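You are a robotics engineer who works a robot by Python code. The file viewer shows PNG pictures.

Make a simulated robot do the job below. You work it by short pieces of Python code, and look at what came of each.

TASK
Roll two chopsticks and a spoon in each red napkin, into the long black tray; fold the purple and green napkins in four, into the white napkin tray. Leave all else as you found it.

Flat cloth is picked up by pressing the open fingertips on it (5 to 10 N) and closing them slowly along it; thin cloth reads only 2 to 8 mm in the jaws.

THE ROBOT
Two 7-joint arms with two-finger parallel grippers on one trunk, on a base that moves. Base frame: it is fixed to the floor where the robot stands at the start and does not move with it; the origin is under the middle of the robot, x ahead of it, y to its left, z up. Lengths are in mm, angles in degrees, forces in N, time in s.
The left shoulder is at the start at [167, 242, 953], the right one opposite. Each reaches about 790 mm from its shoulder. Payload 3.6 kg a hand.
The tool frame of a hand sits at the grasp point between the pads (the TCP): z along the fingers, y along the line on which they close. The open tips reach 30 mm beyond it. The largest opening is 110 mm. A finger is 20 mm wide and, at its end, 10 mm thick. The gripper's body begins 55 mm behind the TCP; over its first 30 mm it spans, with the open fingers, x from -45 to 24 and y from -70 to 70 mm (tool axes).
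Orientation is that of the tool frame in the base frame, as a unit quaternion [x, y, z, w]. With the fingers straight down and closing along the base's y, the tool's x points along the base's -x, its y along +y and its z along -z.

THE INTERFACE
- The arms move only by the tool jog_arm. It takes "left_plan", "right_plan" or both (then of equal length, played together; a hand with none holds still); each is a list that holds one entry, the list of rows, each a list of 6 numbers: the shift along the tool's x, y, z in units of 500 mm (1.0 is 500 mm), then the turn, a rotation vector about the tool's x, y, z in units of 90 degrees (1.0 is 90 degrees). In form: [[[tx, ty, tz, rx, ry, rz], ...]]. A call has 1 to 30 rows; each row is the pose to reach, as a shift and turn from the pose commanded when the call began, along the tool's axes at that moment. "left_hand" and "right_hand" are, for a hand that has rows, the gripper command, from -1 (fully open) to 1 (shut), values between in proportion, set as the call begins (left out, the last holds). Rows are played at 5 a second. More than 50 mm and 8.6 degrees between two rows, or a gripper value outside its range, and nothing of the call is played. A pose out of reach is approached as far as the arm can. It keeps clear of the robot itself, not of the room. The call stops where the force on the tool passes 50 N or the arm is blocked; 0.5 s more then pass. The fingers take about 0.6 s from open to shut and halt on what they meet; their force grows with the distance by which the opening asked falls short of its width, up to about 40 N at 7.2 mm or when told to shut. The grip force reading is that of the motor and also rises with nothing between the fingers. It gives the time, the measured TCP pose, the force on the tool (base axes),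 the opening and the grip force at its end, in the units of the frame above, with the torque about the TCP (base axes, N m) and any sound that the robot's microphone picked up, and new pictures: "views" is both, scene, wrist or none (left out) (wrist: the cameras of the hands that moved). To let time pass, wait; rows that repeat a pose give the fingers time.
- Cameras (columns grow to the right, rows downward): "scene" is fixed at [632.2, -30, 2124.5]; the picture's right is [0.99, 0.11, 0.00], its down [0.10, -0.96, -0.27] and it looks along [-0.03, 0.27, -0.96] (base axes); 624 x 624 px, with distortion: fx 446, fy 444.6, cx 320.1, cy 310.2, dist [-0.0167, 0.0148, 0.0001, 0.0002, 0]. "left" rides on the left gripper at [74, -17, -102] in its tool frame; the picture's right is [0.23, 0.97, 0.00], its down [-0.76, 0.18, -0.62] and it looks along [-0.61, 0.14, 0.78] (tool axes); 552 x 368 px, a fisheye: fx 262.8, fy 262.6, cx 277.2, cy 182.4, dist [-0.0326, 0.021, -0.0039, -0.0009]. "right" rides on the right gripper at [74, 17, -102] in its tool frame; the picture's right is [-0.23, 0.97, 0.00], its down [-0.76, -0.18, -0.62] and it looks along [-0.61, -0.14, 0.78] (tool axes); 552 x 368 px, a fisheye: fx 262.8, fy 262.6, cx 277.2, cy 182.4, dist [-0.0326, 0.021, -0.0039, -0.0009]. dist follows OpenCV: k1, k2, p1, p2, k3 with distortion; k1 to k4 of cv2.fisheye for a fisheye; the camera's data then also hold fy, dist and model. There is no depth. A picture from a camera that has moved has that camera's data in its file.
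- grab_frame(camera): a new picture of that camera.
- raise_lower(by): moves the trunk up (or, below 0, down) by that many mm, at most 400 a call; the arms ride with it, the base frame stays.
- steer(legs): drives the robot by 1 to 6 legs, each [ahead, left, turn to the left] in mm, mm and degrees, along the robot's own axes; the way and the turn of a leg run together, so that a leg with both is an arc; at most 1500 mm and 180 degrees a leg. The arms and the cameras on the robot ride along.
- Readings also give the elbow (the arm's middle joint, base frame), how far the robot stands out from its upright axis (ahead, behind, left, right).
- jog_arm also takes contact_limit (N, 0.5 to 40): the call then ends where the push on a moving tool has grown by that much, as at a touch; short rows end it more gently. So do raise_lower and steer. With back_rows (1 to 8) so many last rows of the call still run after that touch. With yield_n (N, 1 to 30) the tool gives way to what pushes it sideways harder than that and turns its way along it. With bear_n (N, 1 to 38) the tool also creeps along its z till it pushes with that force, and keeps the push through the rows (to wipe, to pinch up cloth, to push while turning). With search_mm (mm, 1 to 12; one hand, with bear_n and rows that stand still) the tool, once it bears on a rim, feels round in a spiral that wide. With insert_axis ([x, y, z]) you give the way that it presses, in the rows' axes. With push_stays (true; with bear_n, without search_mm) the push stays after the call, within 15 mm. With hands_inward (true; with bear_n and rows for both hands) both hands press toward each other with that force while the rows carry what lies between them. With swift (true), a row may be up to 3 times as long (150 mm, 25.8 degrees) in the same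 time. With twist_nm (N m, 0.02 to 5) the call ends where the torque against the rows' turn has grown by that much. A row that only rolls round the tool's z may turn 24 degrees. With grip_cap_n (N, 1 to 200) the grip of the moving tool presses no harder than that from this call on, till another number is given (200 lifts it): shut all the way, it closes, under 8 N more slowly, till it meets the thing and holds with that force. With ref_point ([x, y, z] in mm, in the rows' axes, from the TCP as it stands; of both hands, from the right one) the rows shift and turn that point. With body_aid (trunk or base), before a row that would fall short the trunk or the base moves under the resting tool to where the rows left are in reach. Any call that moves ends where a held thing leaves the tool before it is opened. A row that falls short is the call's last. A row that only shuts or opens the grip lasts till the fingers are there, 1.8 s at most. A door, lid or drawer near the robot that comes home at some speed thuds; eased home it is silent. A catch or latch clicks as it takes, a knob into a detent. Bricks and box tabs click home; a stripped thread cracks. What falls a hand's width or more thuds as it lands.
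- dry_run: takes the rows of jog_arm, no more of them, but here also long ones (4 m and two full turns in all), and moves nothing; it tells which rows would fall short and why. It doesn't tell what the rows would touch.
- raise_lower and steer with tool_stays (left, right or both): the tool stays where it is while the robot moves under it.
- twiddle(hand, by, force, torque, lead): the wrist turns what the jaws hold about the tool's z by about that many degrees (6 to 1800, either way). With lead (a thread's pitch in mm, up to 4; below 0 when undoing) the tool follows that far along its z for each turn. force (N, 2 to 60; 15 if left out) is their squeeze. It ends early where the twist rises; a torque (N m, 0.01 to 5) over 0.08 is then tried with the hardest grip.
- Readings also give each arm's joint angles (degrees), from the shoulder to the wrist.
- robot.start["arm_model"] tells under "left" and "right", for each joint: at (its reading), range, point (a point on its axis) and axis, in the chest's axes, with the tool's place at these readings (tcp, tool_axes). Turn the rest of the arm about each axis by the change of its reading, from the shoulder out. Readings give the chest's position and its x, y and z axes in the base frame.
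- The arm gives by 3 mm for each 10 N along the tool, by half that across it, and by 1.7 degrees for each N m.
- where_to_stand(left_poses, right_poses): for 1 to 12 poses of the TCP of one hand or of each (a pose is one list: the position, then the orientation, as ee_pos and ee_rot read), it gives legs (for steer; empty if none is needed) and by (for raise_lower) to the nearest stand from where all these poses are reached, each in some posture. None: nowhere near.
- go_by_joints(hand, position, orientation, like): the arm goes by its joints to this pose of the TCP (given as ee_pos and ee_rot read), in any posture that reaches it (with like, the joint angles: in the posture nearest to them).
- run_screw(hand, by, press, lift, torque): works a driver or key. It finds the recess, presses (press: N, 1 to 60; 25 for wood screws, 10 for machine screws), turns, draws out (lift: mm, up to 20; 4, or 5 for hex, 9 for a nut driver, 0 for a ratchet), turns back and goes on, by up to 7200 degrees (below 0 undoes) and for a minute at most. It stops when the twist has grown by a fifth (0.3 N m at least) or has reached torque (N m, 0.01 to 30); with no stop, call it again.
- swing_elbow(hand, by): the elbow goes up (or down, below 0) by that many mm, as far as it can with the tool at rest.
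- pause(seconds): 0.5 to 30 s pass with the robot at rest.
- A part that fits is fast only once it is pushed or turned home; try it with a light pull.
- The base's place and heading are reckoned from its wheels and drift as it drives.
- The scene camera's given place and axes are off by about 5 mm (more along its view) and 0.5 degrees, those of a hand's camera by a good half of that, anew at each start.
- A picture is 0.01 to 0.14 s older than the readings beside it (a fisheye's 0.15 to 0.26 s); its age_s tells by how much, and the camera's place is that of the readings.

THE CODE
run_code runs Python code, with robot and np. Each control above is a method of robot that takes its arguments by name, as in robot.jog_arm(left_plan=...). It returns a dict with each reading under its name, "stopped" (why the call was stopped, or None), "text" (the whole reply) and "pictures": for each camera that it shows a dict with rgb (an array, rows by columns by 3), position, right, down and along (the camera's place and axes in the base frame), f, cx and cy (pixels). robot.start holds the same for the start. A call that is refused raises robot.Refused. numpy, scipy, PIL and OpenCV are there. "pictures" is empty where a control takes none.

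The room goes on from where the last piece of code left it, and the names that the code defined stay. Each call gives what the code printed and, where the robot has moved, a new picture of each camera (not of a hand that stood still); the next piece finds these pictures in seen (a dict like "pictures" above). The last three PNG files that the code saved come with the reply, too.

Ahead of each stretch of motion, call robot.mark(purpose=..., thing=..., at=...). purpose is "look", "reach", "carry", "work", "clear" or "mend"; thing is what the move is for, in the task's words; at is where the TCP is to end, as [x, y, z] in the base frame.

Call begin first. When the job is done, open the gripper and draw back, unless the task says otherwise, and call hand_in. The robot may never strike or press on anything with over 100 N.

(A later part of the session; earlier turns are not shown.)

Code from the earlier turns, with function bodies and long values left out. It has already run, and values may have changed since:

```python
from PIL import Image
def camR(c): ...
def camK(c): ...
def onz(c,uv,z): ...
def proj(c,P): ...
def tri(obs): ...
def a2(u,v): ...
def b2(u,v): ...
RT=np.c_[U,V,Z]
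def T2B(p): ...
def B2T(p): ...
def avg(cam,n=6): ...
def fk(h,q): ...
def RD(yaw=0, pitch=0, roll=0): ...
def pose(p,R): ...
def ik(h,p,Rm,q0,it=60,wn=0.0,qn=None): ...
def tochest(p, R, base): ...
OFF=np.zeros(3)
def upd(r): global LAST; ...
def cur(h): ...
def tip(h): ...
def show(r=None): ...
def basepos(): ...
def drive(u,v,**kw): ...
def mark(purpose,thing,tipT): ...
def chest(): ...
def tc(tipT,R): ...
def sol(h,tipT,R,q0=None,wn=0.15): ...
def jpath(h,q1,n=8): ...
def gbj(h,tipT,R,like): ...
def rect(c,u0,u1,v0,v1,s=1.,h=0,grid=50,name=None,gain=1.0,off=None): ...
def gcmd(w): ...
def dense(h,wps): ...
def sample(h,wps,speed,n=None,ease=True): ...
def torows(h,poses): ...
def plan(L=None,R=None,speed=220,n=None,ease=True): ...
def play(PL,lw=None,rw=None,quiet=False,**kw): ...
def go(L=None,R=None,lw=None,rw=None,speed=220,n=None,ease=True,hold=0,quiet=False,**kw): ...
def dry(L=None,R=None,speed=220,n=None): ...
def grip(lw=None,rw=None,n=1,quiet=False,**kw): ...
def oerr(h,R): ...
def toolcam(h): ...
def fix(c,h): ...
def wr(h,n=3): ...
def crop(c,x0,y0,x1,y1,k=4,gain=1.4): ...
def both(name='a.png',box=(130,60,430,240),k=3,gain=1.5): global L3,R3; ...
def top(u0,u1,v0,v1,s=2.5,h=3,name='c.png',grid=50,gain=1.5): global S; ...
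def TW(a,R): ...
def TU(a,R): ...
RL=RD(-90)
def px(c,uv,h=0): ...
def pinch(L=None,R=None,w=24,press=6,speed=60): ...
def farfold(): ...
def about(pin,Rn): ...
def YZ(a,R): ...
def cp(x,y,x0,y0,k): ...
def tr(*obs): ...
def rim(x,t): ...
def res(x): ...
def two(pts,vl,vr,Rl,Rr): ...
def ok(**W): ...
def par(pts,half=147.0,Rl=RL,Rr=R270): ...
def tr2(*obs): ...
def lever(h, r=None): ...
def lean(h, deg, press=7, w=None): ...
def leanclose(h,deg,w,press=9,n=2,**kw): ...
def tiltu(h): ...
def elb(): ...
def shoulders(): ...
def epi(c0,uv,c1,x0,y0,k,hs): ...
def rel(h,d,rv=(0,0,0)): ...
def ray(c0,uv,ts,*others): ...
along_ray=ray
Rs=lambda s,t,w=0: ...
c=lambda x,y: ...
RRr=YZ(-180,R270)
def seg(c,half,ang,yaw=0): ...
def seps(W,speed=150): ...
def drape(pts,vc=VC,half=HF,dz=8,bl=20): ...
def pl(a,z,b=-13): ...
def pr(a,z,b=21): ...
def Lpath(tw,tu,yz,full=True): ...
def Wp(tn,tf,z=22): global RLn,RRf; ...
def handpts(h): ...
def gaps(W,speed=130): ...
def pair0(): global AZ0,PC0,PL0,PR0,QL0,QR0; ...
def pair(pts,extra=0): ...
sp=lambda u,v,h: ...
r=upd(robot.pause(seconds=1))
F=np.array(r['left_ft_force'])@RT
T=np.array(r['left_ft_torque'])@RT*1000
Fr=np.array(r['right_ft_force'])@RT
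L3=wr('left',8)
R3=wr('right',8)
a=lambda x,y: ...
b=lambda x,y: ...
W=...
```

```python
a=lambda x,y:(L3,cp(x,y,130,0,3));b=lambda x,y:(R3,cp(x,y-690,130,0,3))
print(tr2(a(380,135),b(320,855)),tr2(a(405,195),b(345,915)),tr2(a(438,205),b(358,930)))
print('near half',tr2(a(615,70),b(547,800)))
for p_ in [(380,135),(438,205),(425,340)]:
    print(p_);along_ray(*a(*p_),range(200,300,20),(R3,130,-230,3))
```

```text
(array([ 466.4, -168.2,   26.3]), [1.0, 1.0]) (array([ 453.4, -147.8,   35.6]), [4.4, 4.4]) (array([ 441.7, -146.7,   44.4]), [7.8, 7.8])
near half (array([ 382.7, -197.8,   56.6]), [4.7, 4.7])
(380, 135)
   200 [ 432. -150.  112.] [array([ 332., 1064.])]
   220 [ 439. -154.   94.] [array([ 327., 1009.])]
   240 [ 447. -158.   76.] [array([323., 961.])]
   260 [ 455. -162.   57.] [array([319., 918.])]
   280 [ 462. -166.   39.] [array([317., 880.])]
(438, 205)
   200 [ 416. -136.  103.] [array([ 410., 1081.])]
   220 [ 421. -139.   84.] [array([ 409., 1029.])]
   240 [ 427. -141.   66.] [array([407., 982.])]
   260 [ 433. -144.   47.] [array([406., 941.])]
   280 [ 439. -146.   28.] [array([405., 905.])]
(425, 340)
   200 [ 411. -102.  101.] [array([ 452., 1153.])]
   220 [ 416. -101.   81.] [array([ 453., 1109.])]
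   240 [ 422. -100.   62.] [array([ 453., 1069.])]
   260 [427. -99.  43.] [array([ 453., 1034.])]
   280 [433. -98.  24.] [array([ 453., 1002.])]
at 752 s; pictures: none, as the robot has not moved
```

```python
W=pair([((360,-129,158),-90,-12),((335,-129,150),-90,-16)],extra=-0.5)
mark('mend','purple napkin',W['L'][-1][0])
if ok(**W):
    go(**W,speed=110,hold=3);print(elb())
    both('a.png',box=(130,0,460,230),k=3,gain=1.4)
    S=avg('scene',8);Image.fromarray(crop(S,345,260,425,360,k=9,gain=1.8)).save('c.png')
```

```text
3 every row is in reach
t 753.1 stopped: None
  left tip [334.  -82.3 151. ] w 4.1 gf 8.3 F [-1.3 -0.1 -0.2] q [147  20 -98  93 -88  81 -42]
  right tip [ 334.9 -175.1  151.2] w 3.7 gf 7.4 F [0.3 0.7 1.1] q [ 134   39  -81  101 -108  106  120]
[array([167., 257., 327.]), array([ 158., -475.,  262.])]
at 754 s; pictures: scene, right, left, a.png, c.png
```

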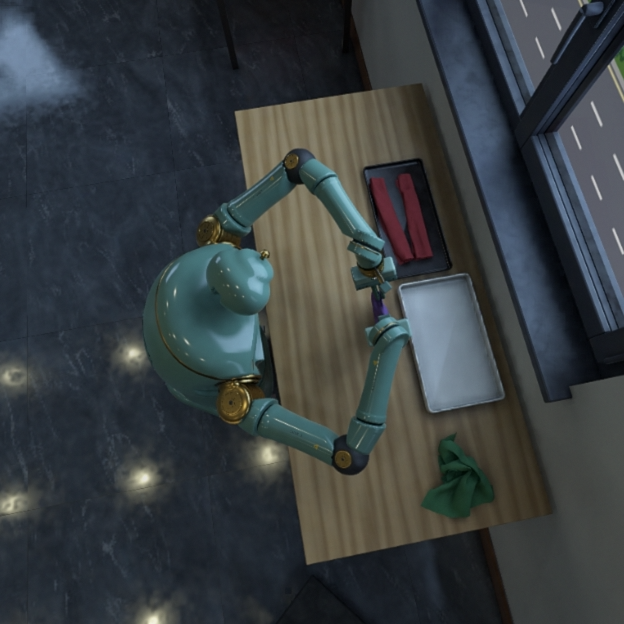

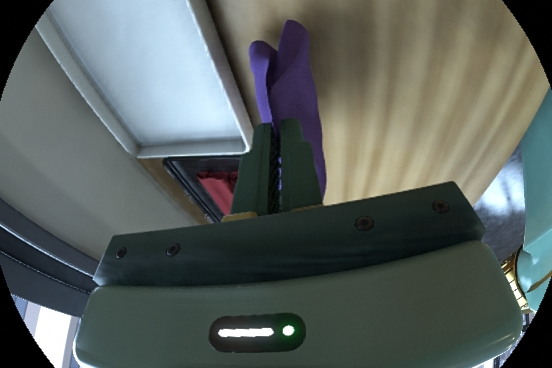

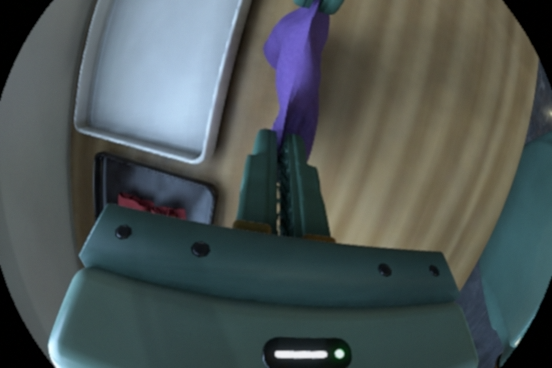

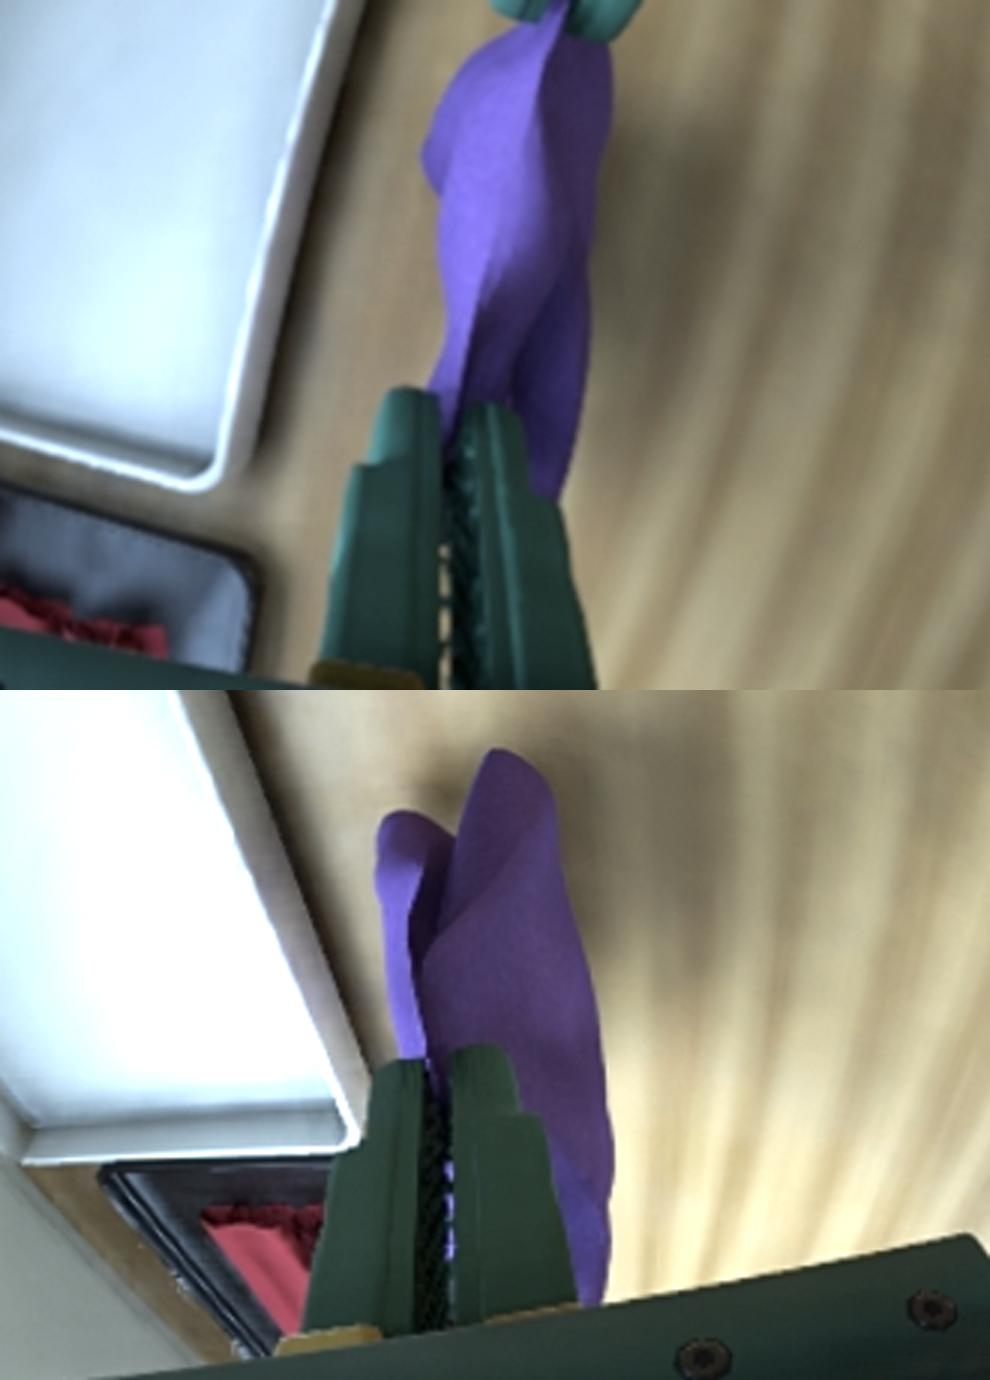

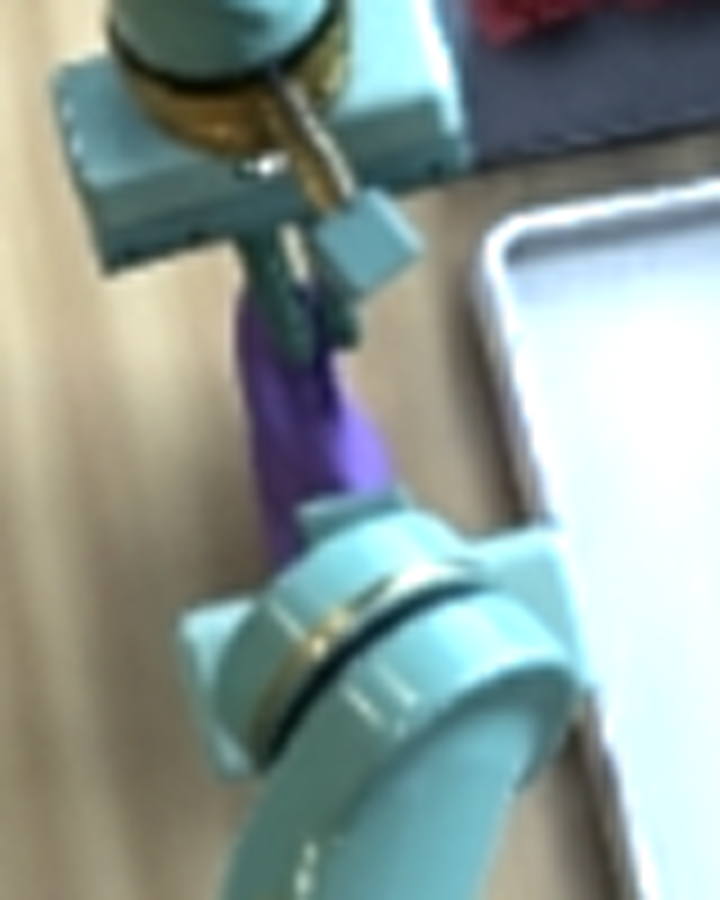

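```python
W=pair([((375,-129,141),-90,-15),((430,-129,135),-90,-13),((490,-129,118),-90,-8),((535,-129,78),-90,-1),((560,-129,48),-90,4)],extra=-0.5)
Wend=pair([((375,-129,141),-90,-15),((430,-129,135),-90,-13),((490,-129,118),-90,-8),((535,-129,78),-90,-1),((560,-129,48),-90,4),((582,-129,22),-90,8),((612,-129,32),-90,18)],extra=-0.5)
mark('carry','purple napkin',W['L'][-1][0]);print(min(gaps(W)))
if ok(**Wend):
    go(**W,speed=90,hold=1);print(elb())
    both('a.png',box=(130,0,500,230),k=3,gain=1.4)
    top(400,670,-260,0,4.0,h=8,name='c.png',grid=50,gain=1.4)
```

```text
30
9 every row is in reach
t 757.6 stopped: None
  left tip [560.3 -80.4  46.5] w 4.1 gf 8.6 F [ 0.1 -0.3  0.5] q [ 125    4 -103   49  -97   59  -64]
  right tip [ 559.2 -174.8   46.6] w 3.7 gf 6.6 F [-0.1  1.1 -0.2] q [ 117   23  -83   62 -119   75  104]
[array([218., 173., 225.]), array([ 208., -399.,  188.])]
at 758 s; pictures: scene, right, left, a.png, c.png
```

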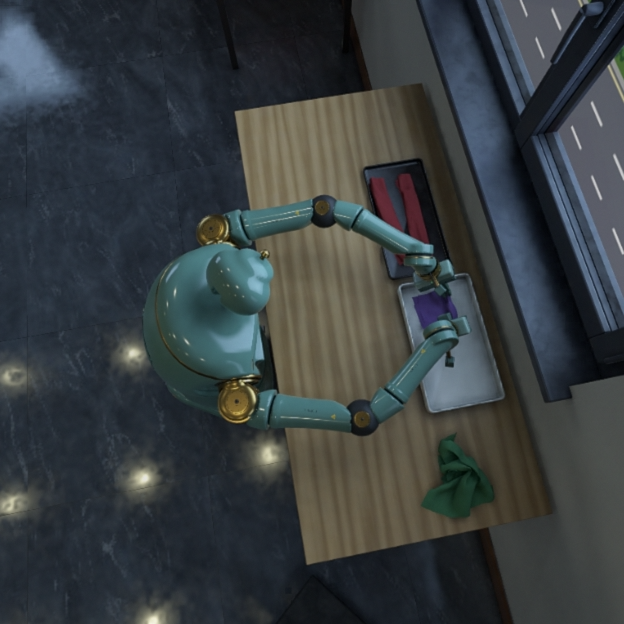

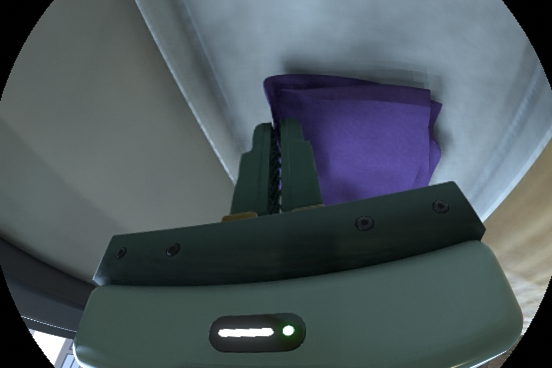

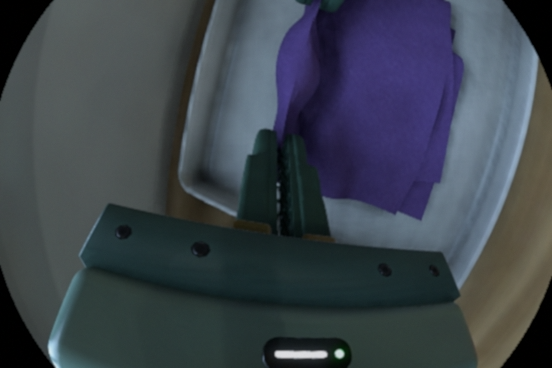

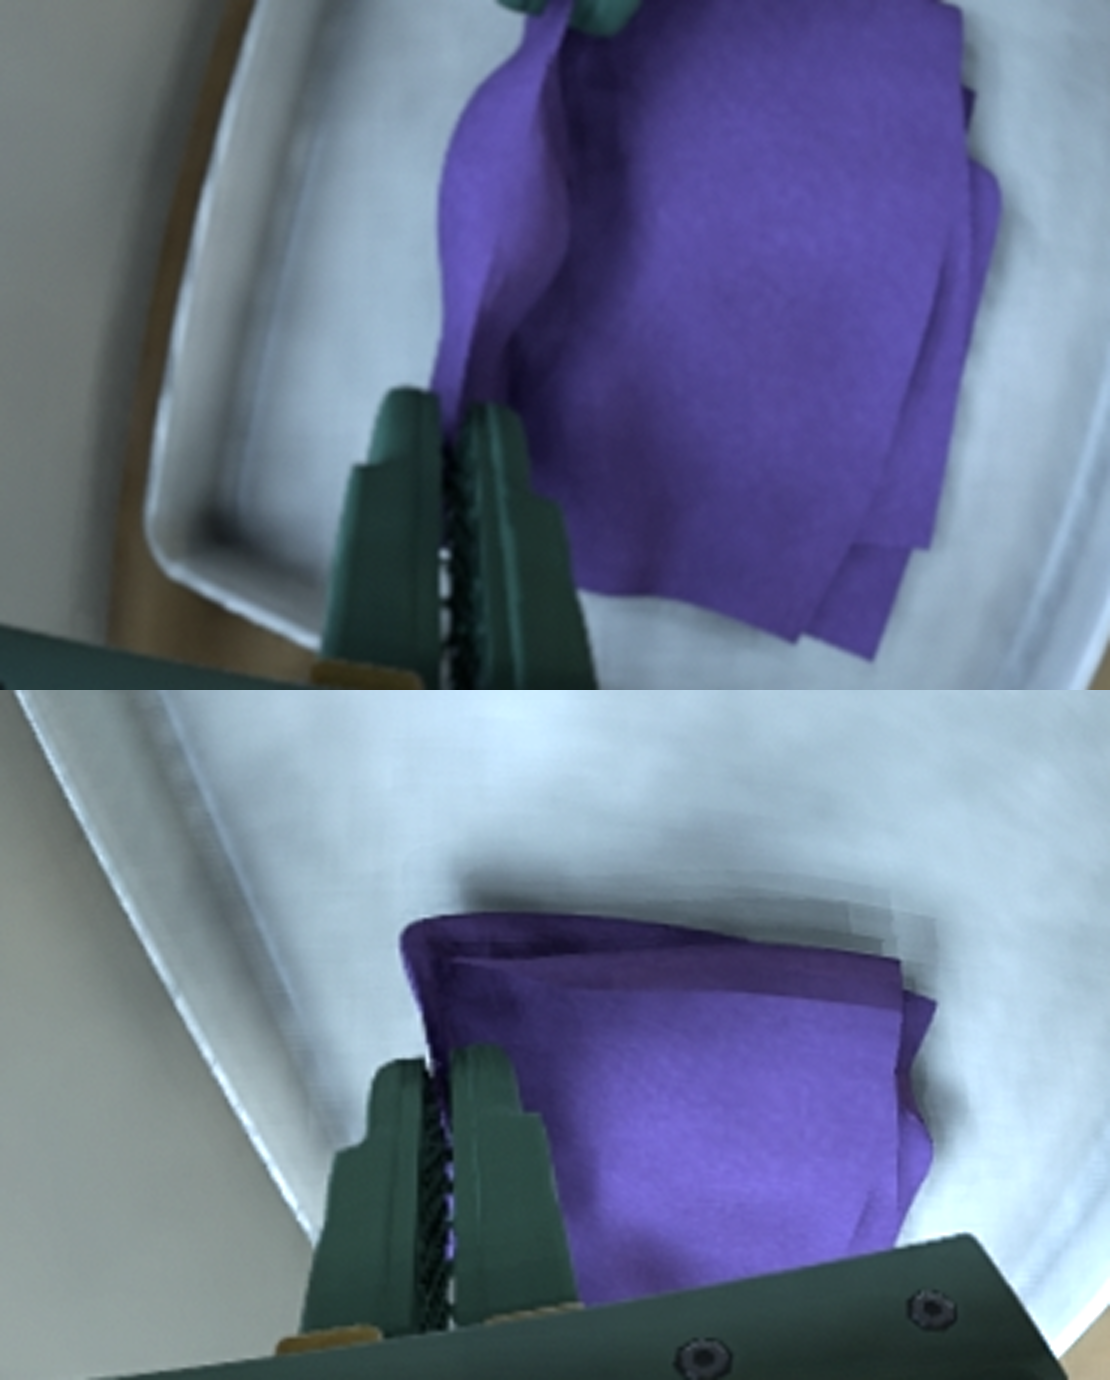

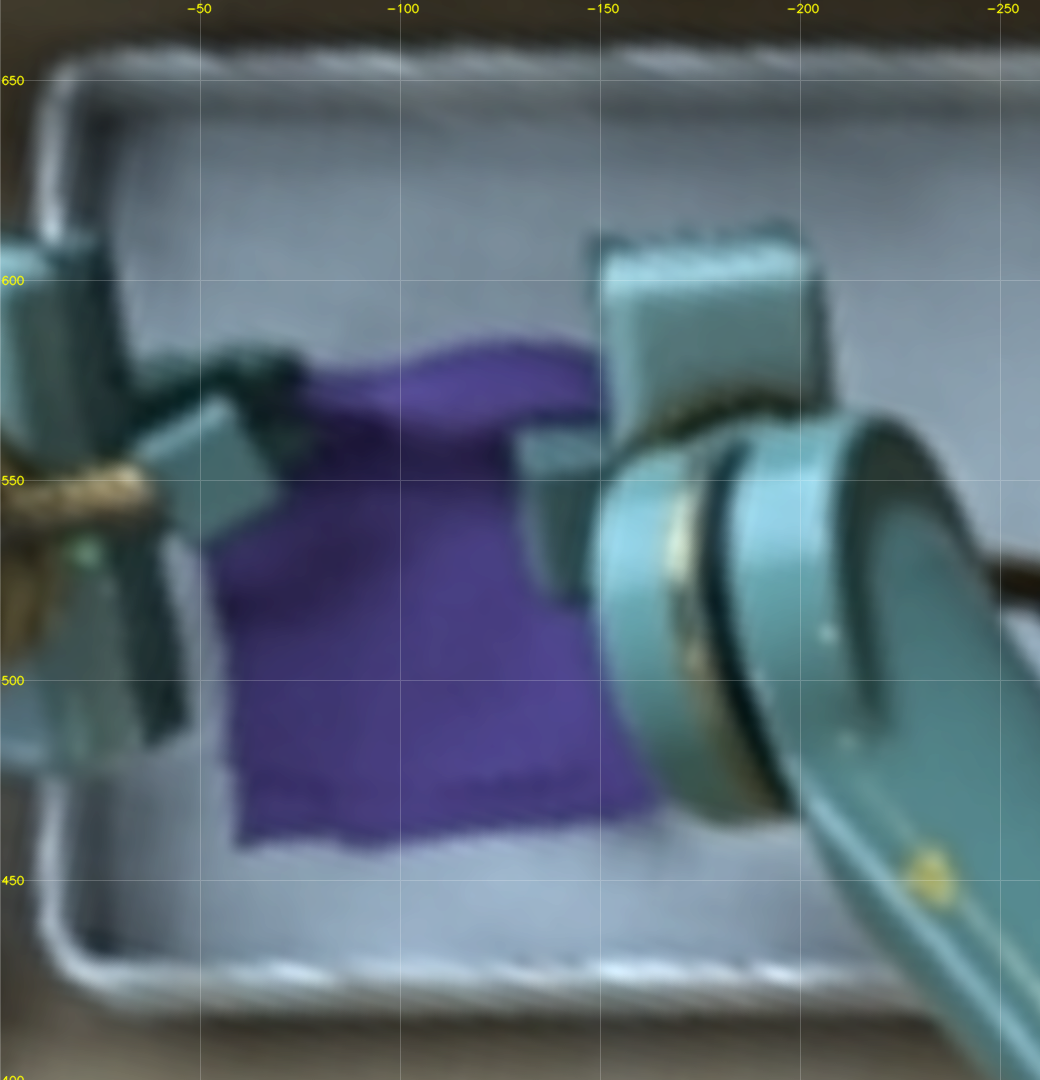

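```python
W=pair([((570,-129,35),-90,6),((578,-129,25),-90,8)],extra=-0.5)
mark('carry','purple napkin',W['L'][-1][0])
if ok(**W):
    go(**W,speed=50)
    W=pair([((584,-129,28),-90,9),((592,-129,32),-90,11),((613,-129,39),-90,17),((625,-129,54),-90,22),((615,-129,85),-90,22)],extra=0)
    mark('clear','purple napkin',W['L'][-1][0])
    if ok(**W):
        PL,N=plan(W['L'],W['R'],45);PL={h:[PL[h][0]]+PL[h] for h in PL}
        play(PL,lw=30,rw=30);print(elb())
        both('a.png',box=(180,0,552,260),k=3,gain=1.4)
        top(400,670,-260,0,4.0,h=8,name='c.png',grid=50,gain=1.4)
```

```text
2 every row is in reach
t 758.9 stopped: None
  left tip [576.  -84.5  26.1] w 4.6 gf 10.2 F [-0.  -1.5  1.8] q [ 122    3 -103   47  -99   53  -62]
  right tip [ 577.9 -176.4   27.3] w 3.8 gf 7.4 F [-0.4  1.2  1.3] q [ 114   22  -82   61 -122   68  105]
4 every row is in reach
t 761.7 stopped: None
  left tip [617.5 -80.9  82.8] w 30.7 gf 0.1 F [-0.7 -0.1  0.8] q [ 124    2 -103   43 -104   44  -59]
  right tip [ 616.3 -176.2   82.3] w 30.0 gf 0.1 F [0.8 0.1 0. ] q [ 115   21  -80   59 -128   59  108]
[array([220., 158., 218.]), array([ 215., -393.,  178.])]
at 762 s; pictures: scene, right, left, a.png, c.png
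```

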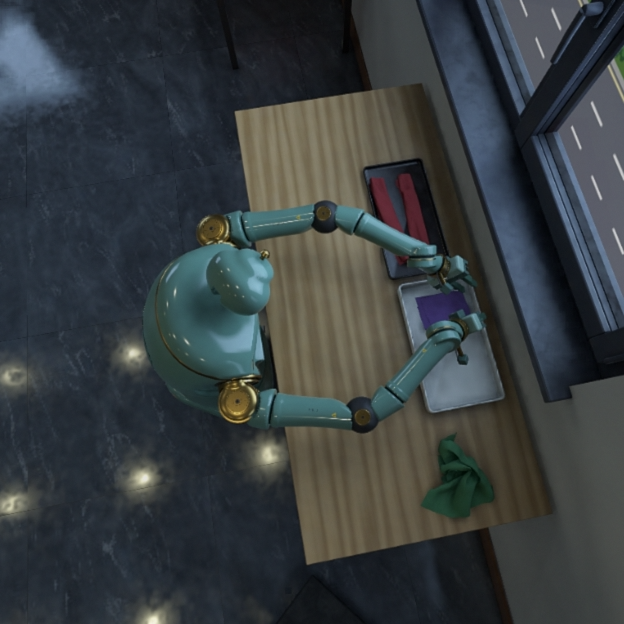

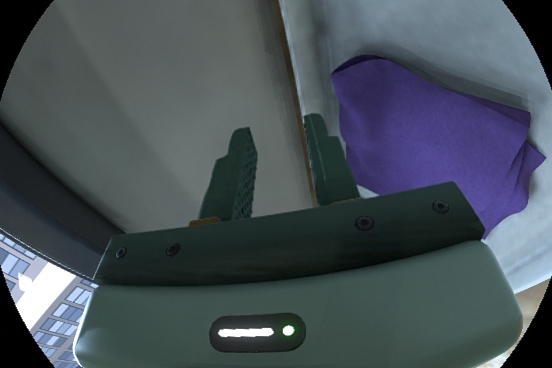

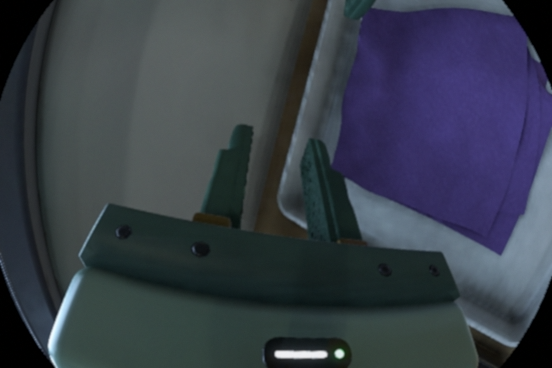

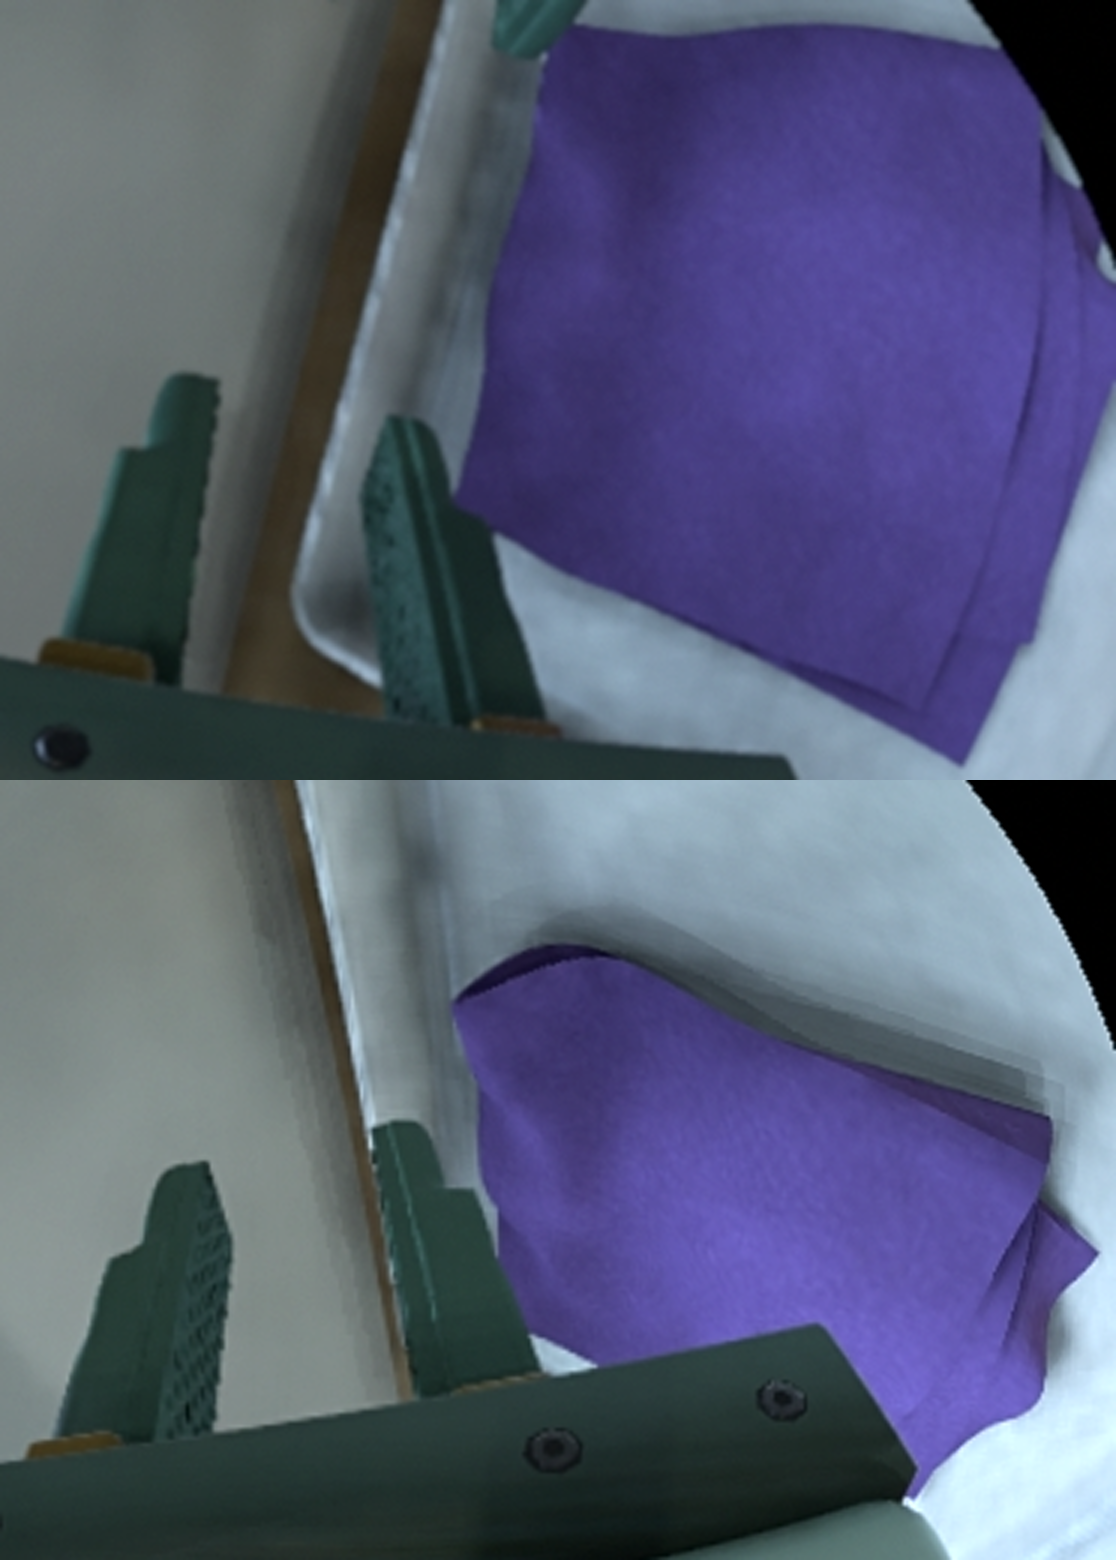

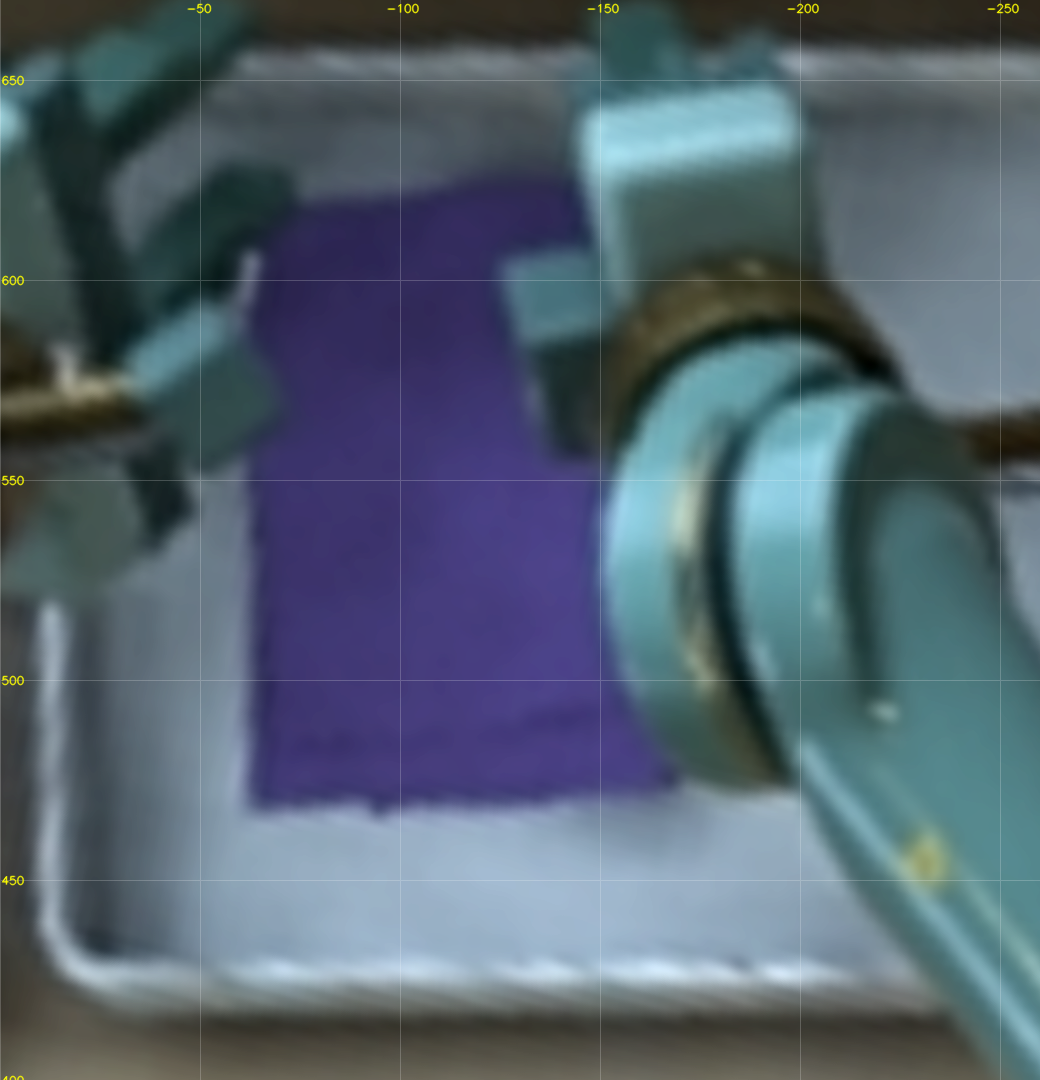

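```python
S=avg('scene',16)
rect(S,290,600,-760,-440,3.2,h=8,name='c.png',grid=50,gain=2.2)
Image.fromarray(crop(S,410,420,510,530,k=9,gain=2.3)).save('a.png')
```

```text
at 762 s; pictures: c.png, a.png
```

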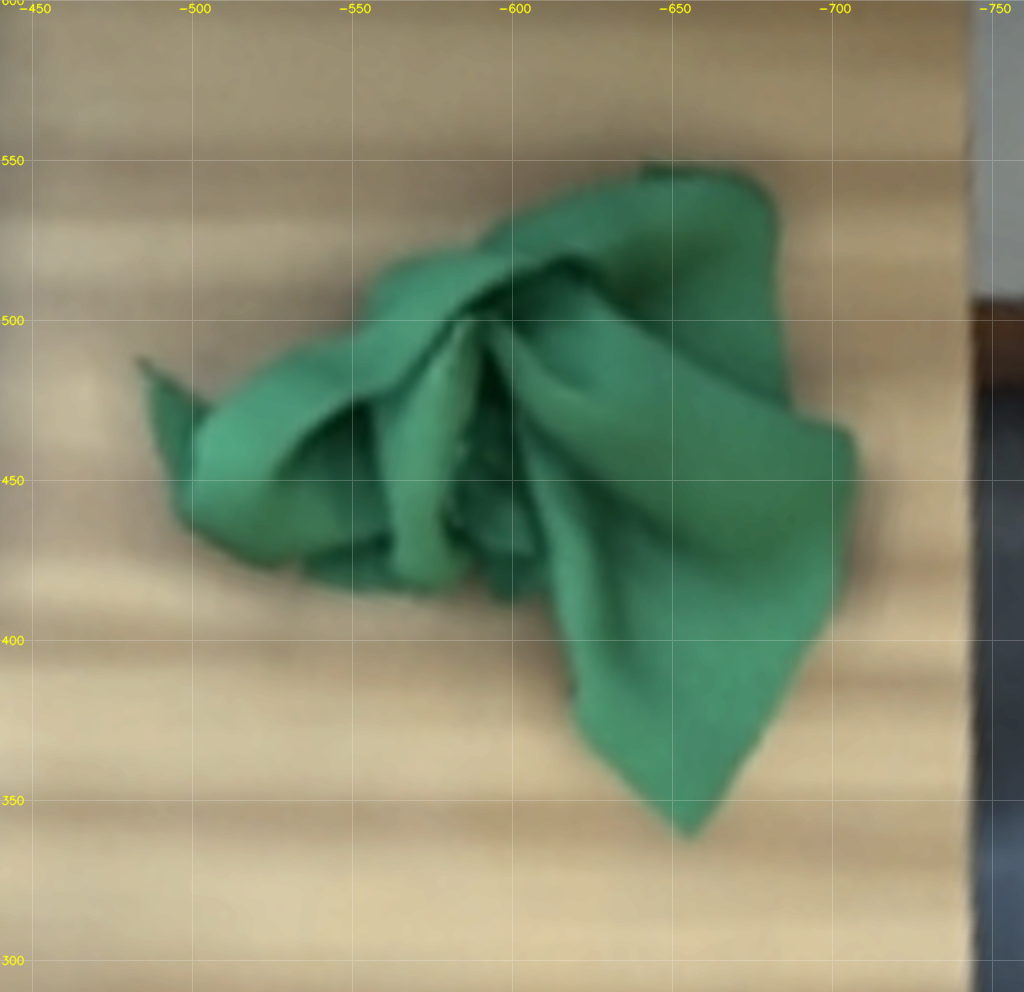

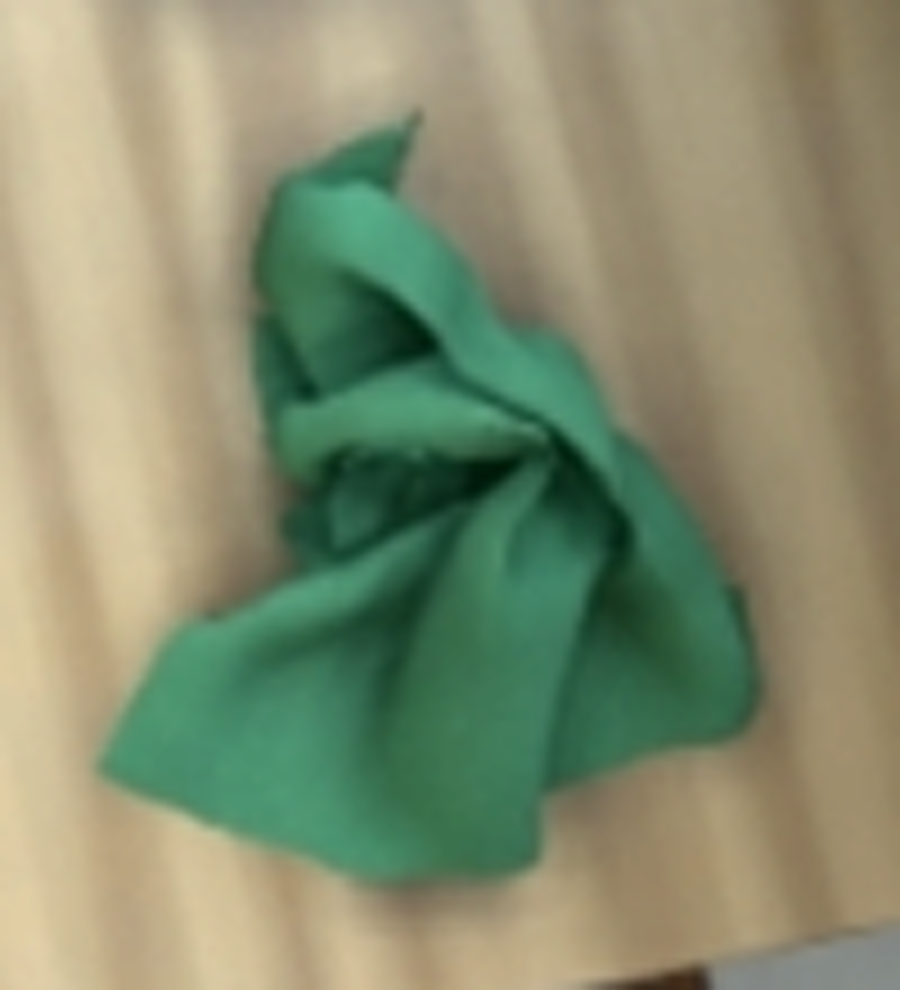

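```python
RLi=YZ(-180,RL)
RG=YZ(140,RRr)
W=dict(L=[([540,-50,150],TW(38,TU(-22,RLi))),([420,10,185],TW(22,TU(-28,RLi))),([300,70,190],TW(8,TU(-35,RLi)))],
       R=[([540,-240,150],TW(35,YZ(25,TU(12,RRr)))),([430,-360,150],TW(15,YZ(85,RRr))),([345,-450,110],RG)])
mark('clear','purple napkin',[345,-450,110]);print(min(gaps(W)))
if ok(**W):
    go(**W,rw=25,lw=40,speed=200);print(elb())
    mark('reach','green napkin',[345,-633,110])
    r=drive(-258,-250);show(r);print(basepos())
    top(400,670,-260,0,4.0,h=10,name='c.png',grid=50,gain=1.6)
    R3=wr('right',5);rect(R3,290,520,-760,-540,4,h=2,name='b.png',grid=20,gain=1.3)
```

```text
39
20 every row is in reach
t 766.2 stopped: None
  left tip [297.   68.6 193. ] w 40.8 gf 0.0 F [ 0.4 -0.3 -0.3] q [148  52 -96 105 -75  85 -62]
  right tip [ 347.  -447.1  109.7] w 25.6 gf 0.0 F [ 0.2 -0.5 -0.5] q [ 153   55 -118   84 -110  120  -65]
[array([ 90., 405., 284.]), array([  76., -545.,  287.])]
t 767.8 stopped: None
  left tip [ 297.6 -125.3  192.5] w 40.8 gf 0.0 F [-0.  -0.5 -0.9] q [148  52 -96 105 -75  85 -62]
  right tip [ 345.5 -641.   110.8] w 25.6 gf 0.1 F [ 0.5  0.8 -0.2] q [ 153   55 -118   85 -110  120  -65]
(array([-255.8, -258.7]), np.float64(0.29999999999999716))
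at 768 s; pictures: scene, right, left, c.png, b.png
```

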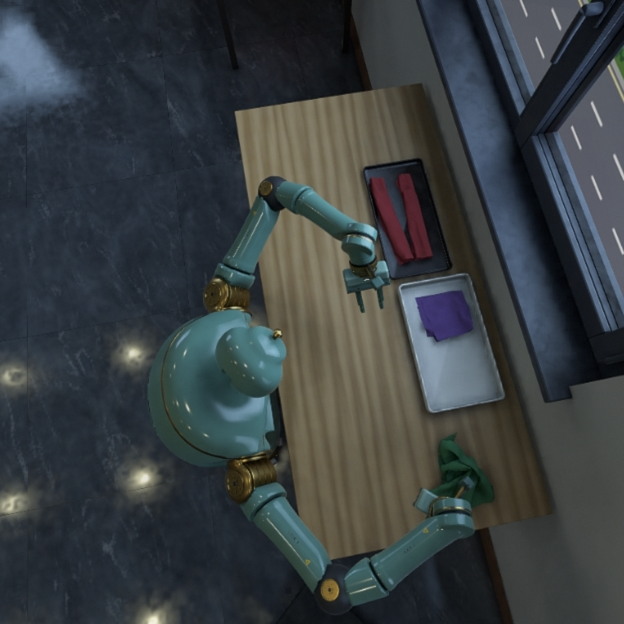

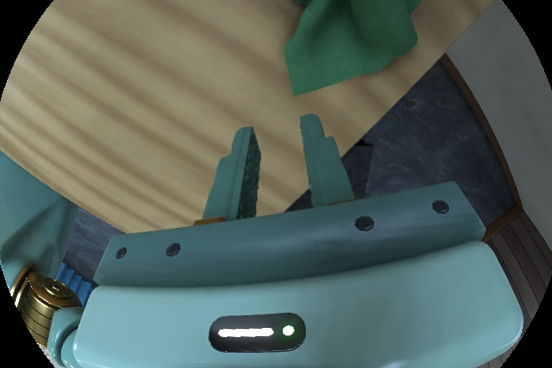

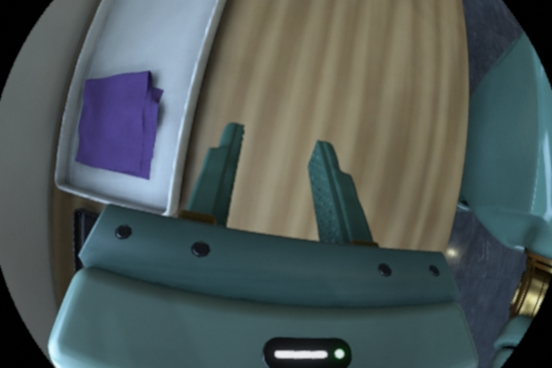

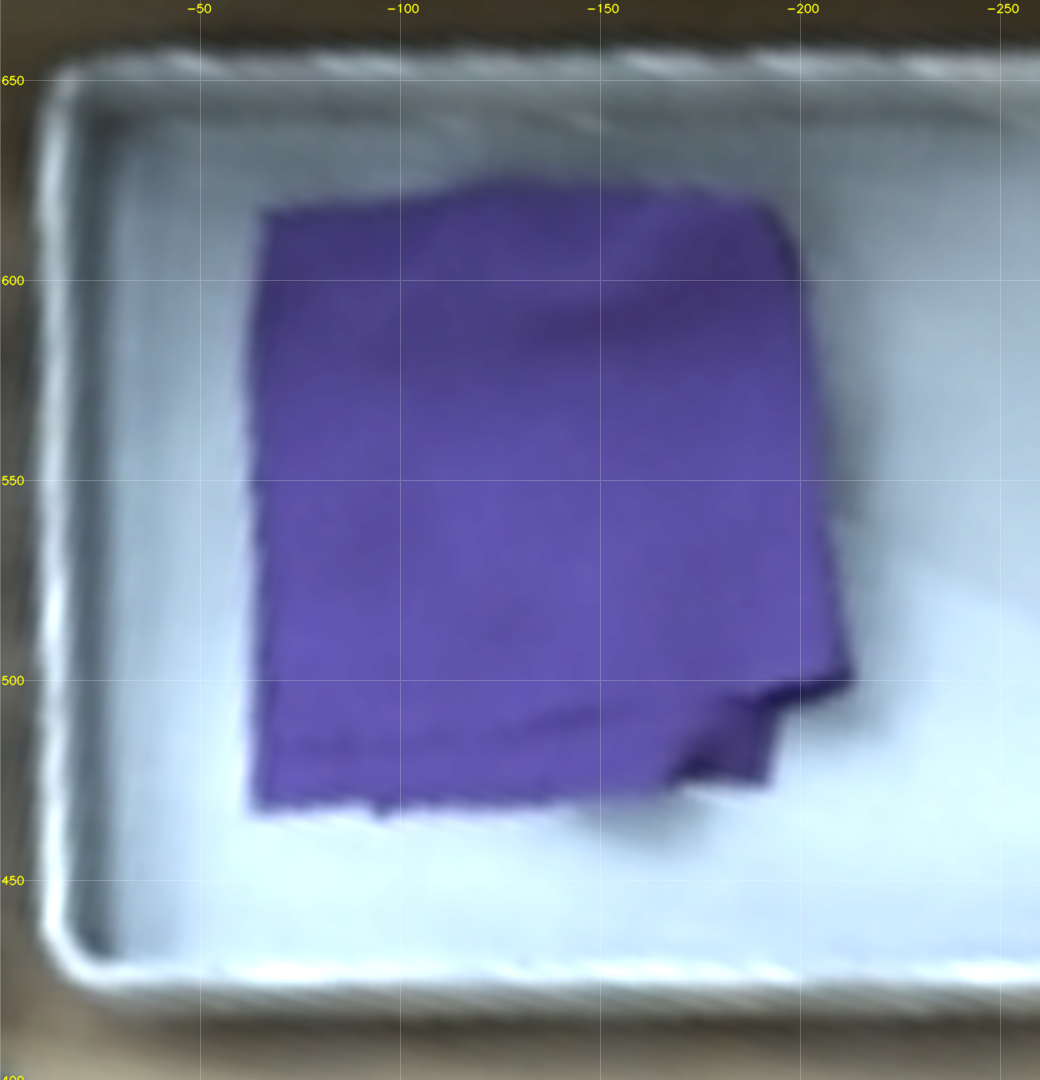

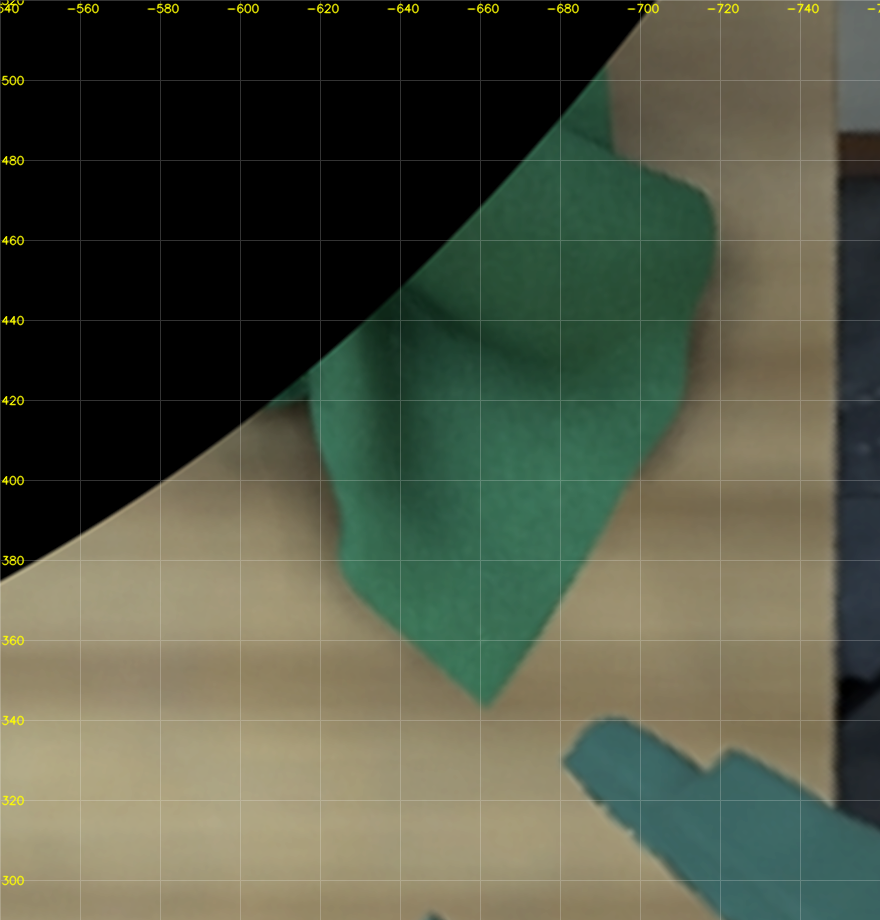

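```python
OFF=np.array(OFF,float)+[-2,5.5,0];print(OFF)
RG=YZ(139,RRr);PG=np.array([364.7,-655.4])
mark('reach','green napkin',[*PG,3])
W=dict(R=[([360,-651,55],RG),([*PG,18],RG)])
if ok(**W):
    go(**W,rw=25,speed=130,hold=1)
    R3=wr('right',5);rect(R3,320,430,-710,-600,8,h=2,name='b.png',grid=10,gain=1.5)
    Image.fromarray(crop(R3,180,40,400,200,k=4,gain=1.5)).save('a.png')
```

```text
[-3.   0.5  0. ]
4 every row is in reach
t 769.2 stopped: None
  left tip [ 296.1 -120.5  193. ] w 40.8 gf 0.1 F [ 0.5 -0.2 -0.4] q [148  52 -96 105 -75  85 -62]
  right tip [ 366.5 -657.5   17.2] w 25.6 gf 0.1 F [0.3 0.1 0.9] q [ 140   57 -116   83 -109  106  -60]
at 769 s; pictures: scene, right, b.png, a.png
```

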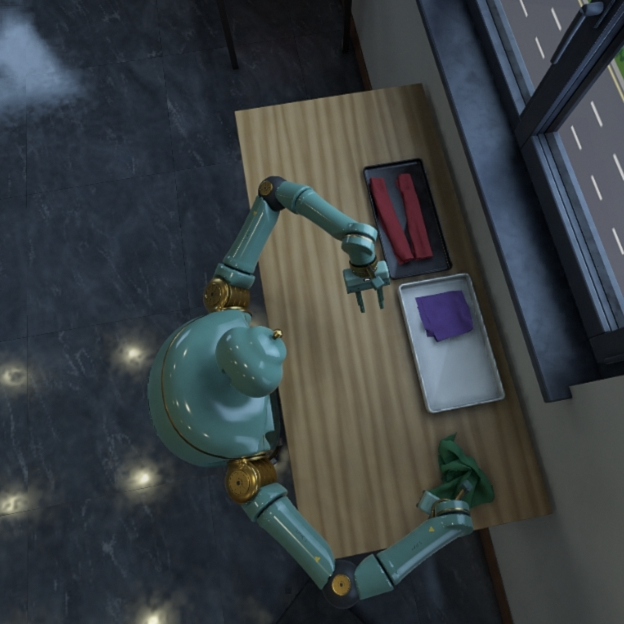

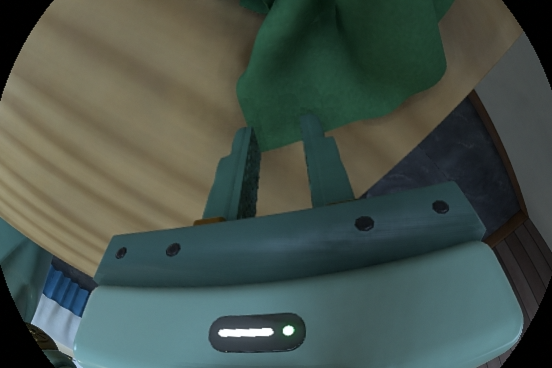

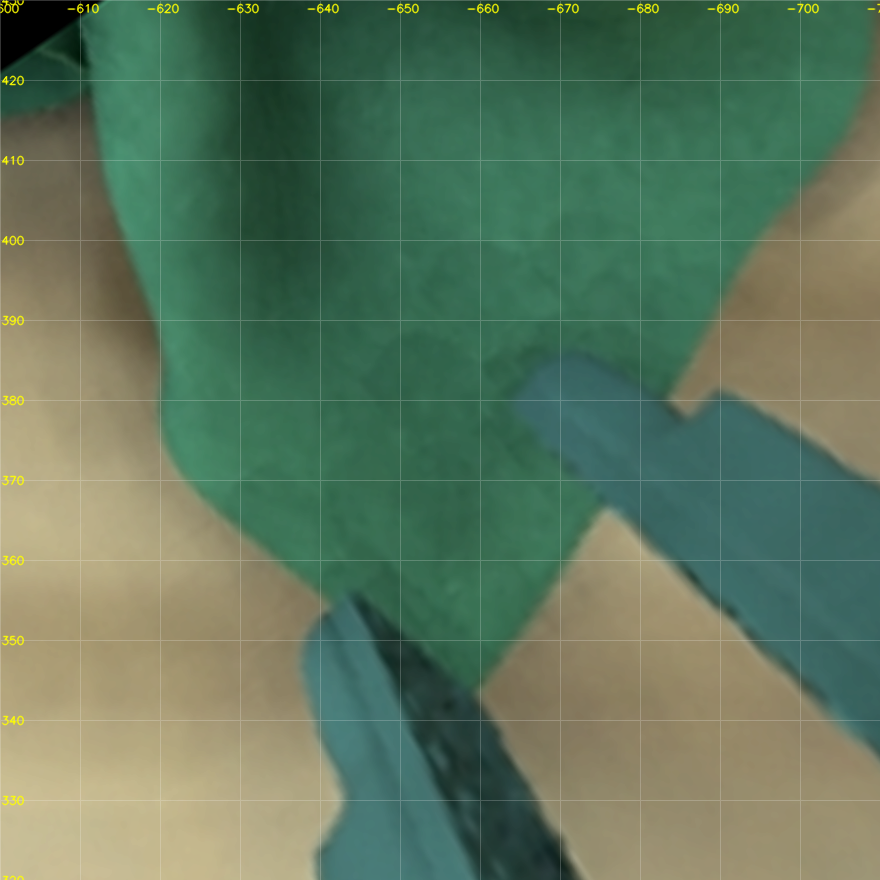

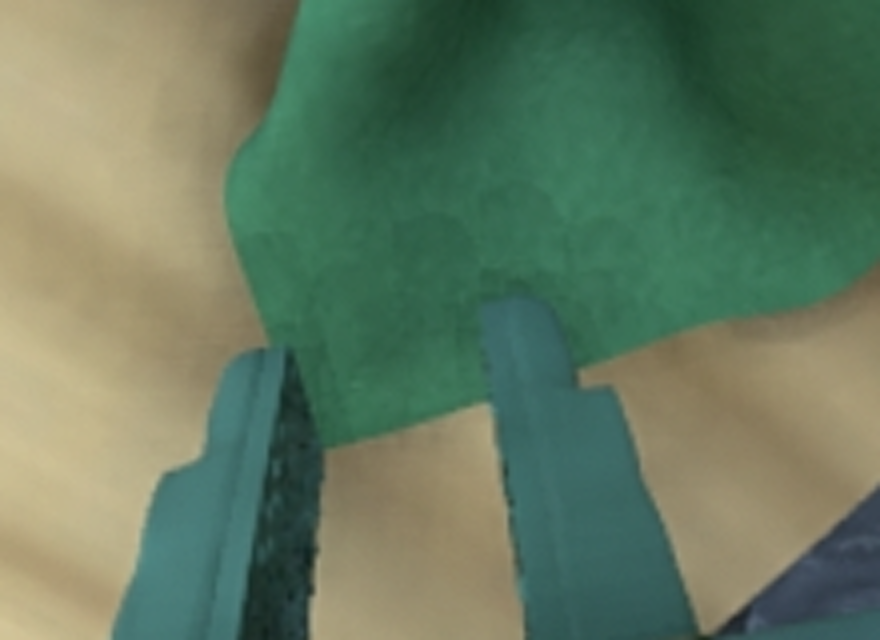

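```python
go(R=[([364.7,-656,5],RG)],speed=50,hold=1,quiet=True)
grip(rw=25,n=2,bear_n=6);print(lever('right'))
lv=lever('right')
if abs(lv[0])<15:
    grip(rw=0,n=3,bear_n=6,grip_cap_n=7.5)
R3=wr('right',5);Image.fromarray(crop(R3,180,40,400,200,k=4,gain=1.5)).save('a.png')
```

```text
t 771.2 stopped: None
  left tip [ 295.9 -120.4  192.8] w 40.8 gf 0.0 F [-1.1  0.4  0.1] q [148  52 -96 105 -75  85 -62]
  right tip [ 362.9 -655.1    0.2] w 22.7 gf 0.9 F [0.  0.4 1.4] q [ 138   58 -116   85 -110  104  -58]
(nan, 1.4)
at 771 s; pictures: scene, right, a.png
```

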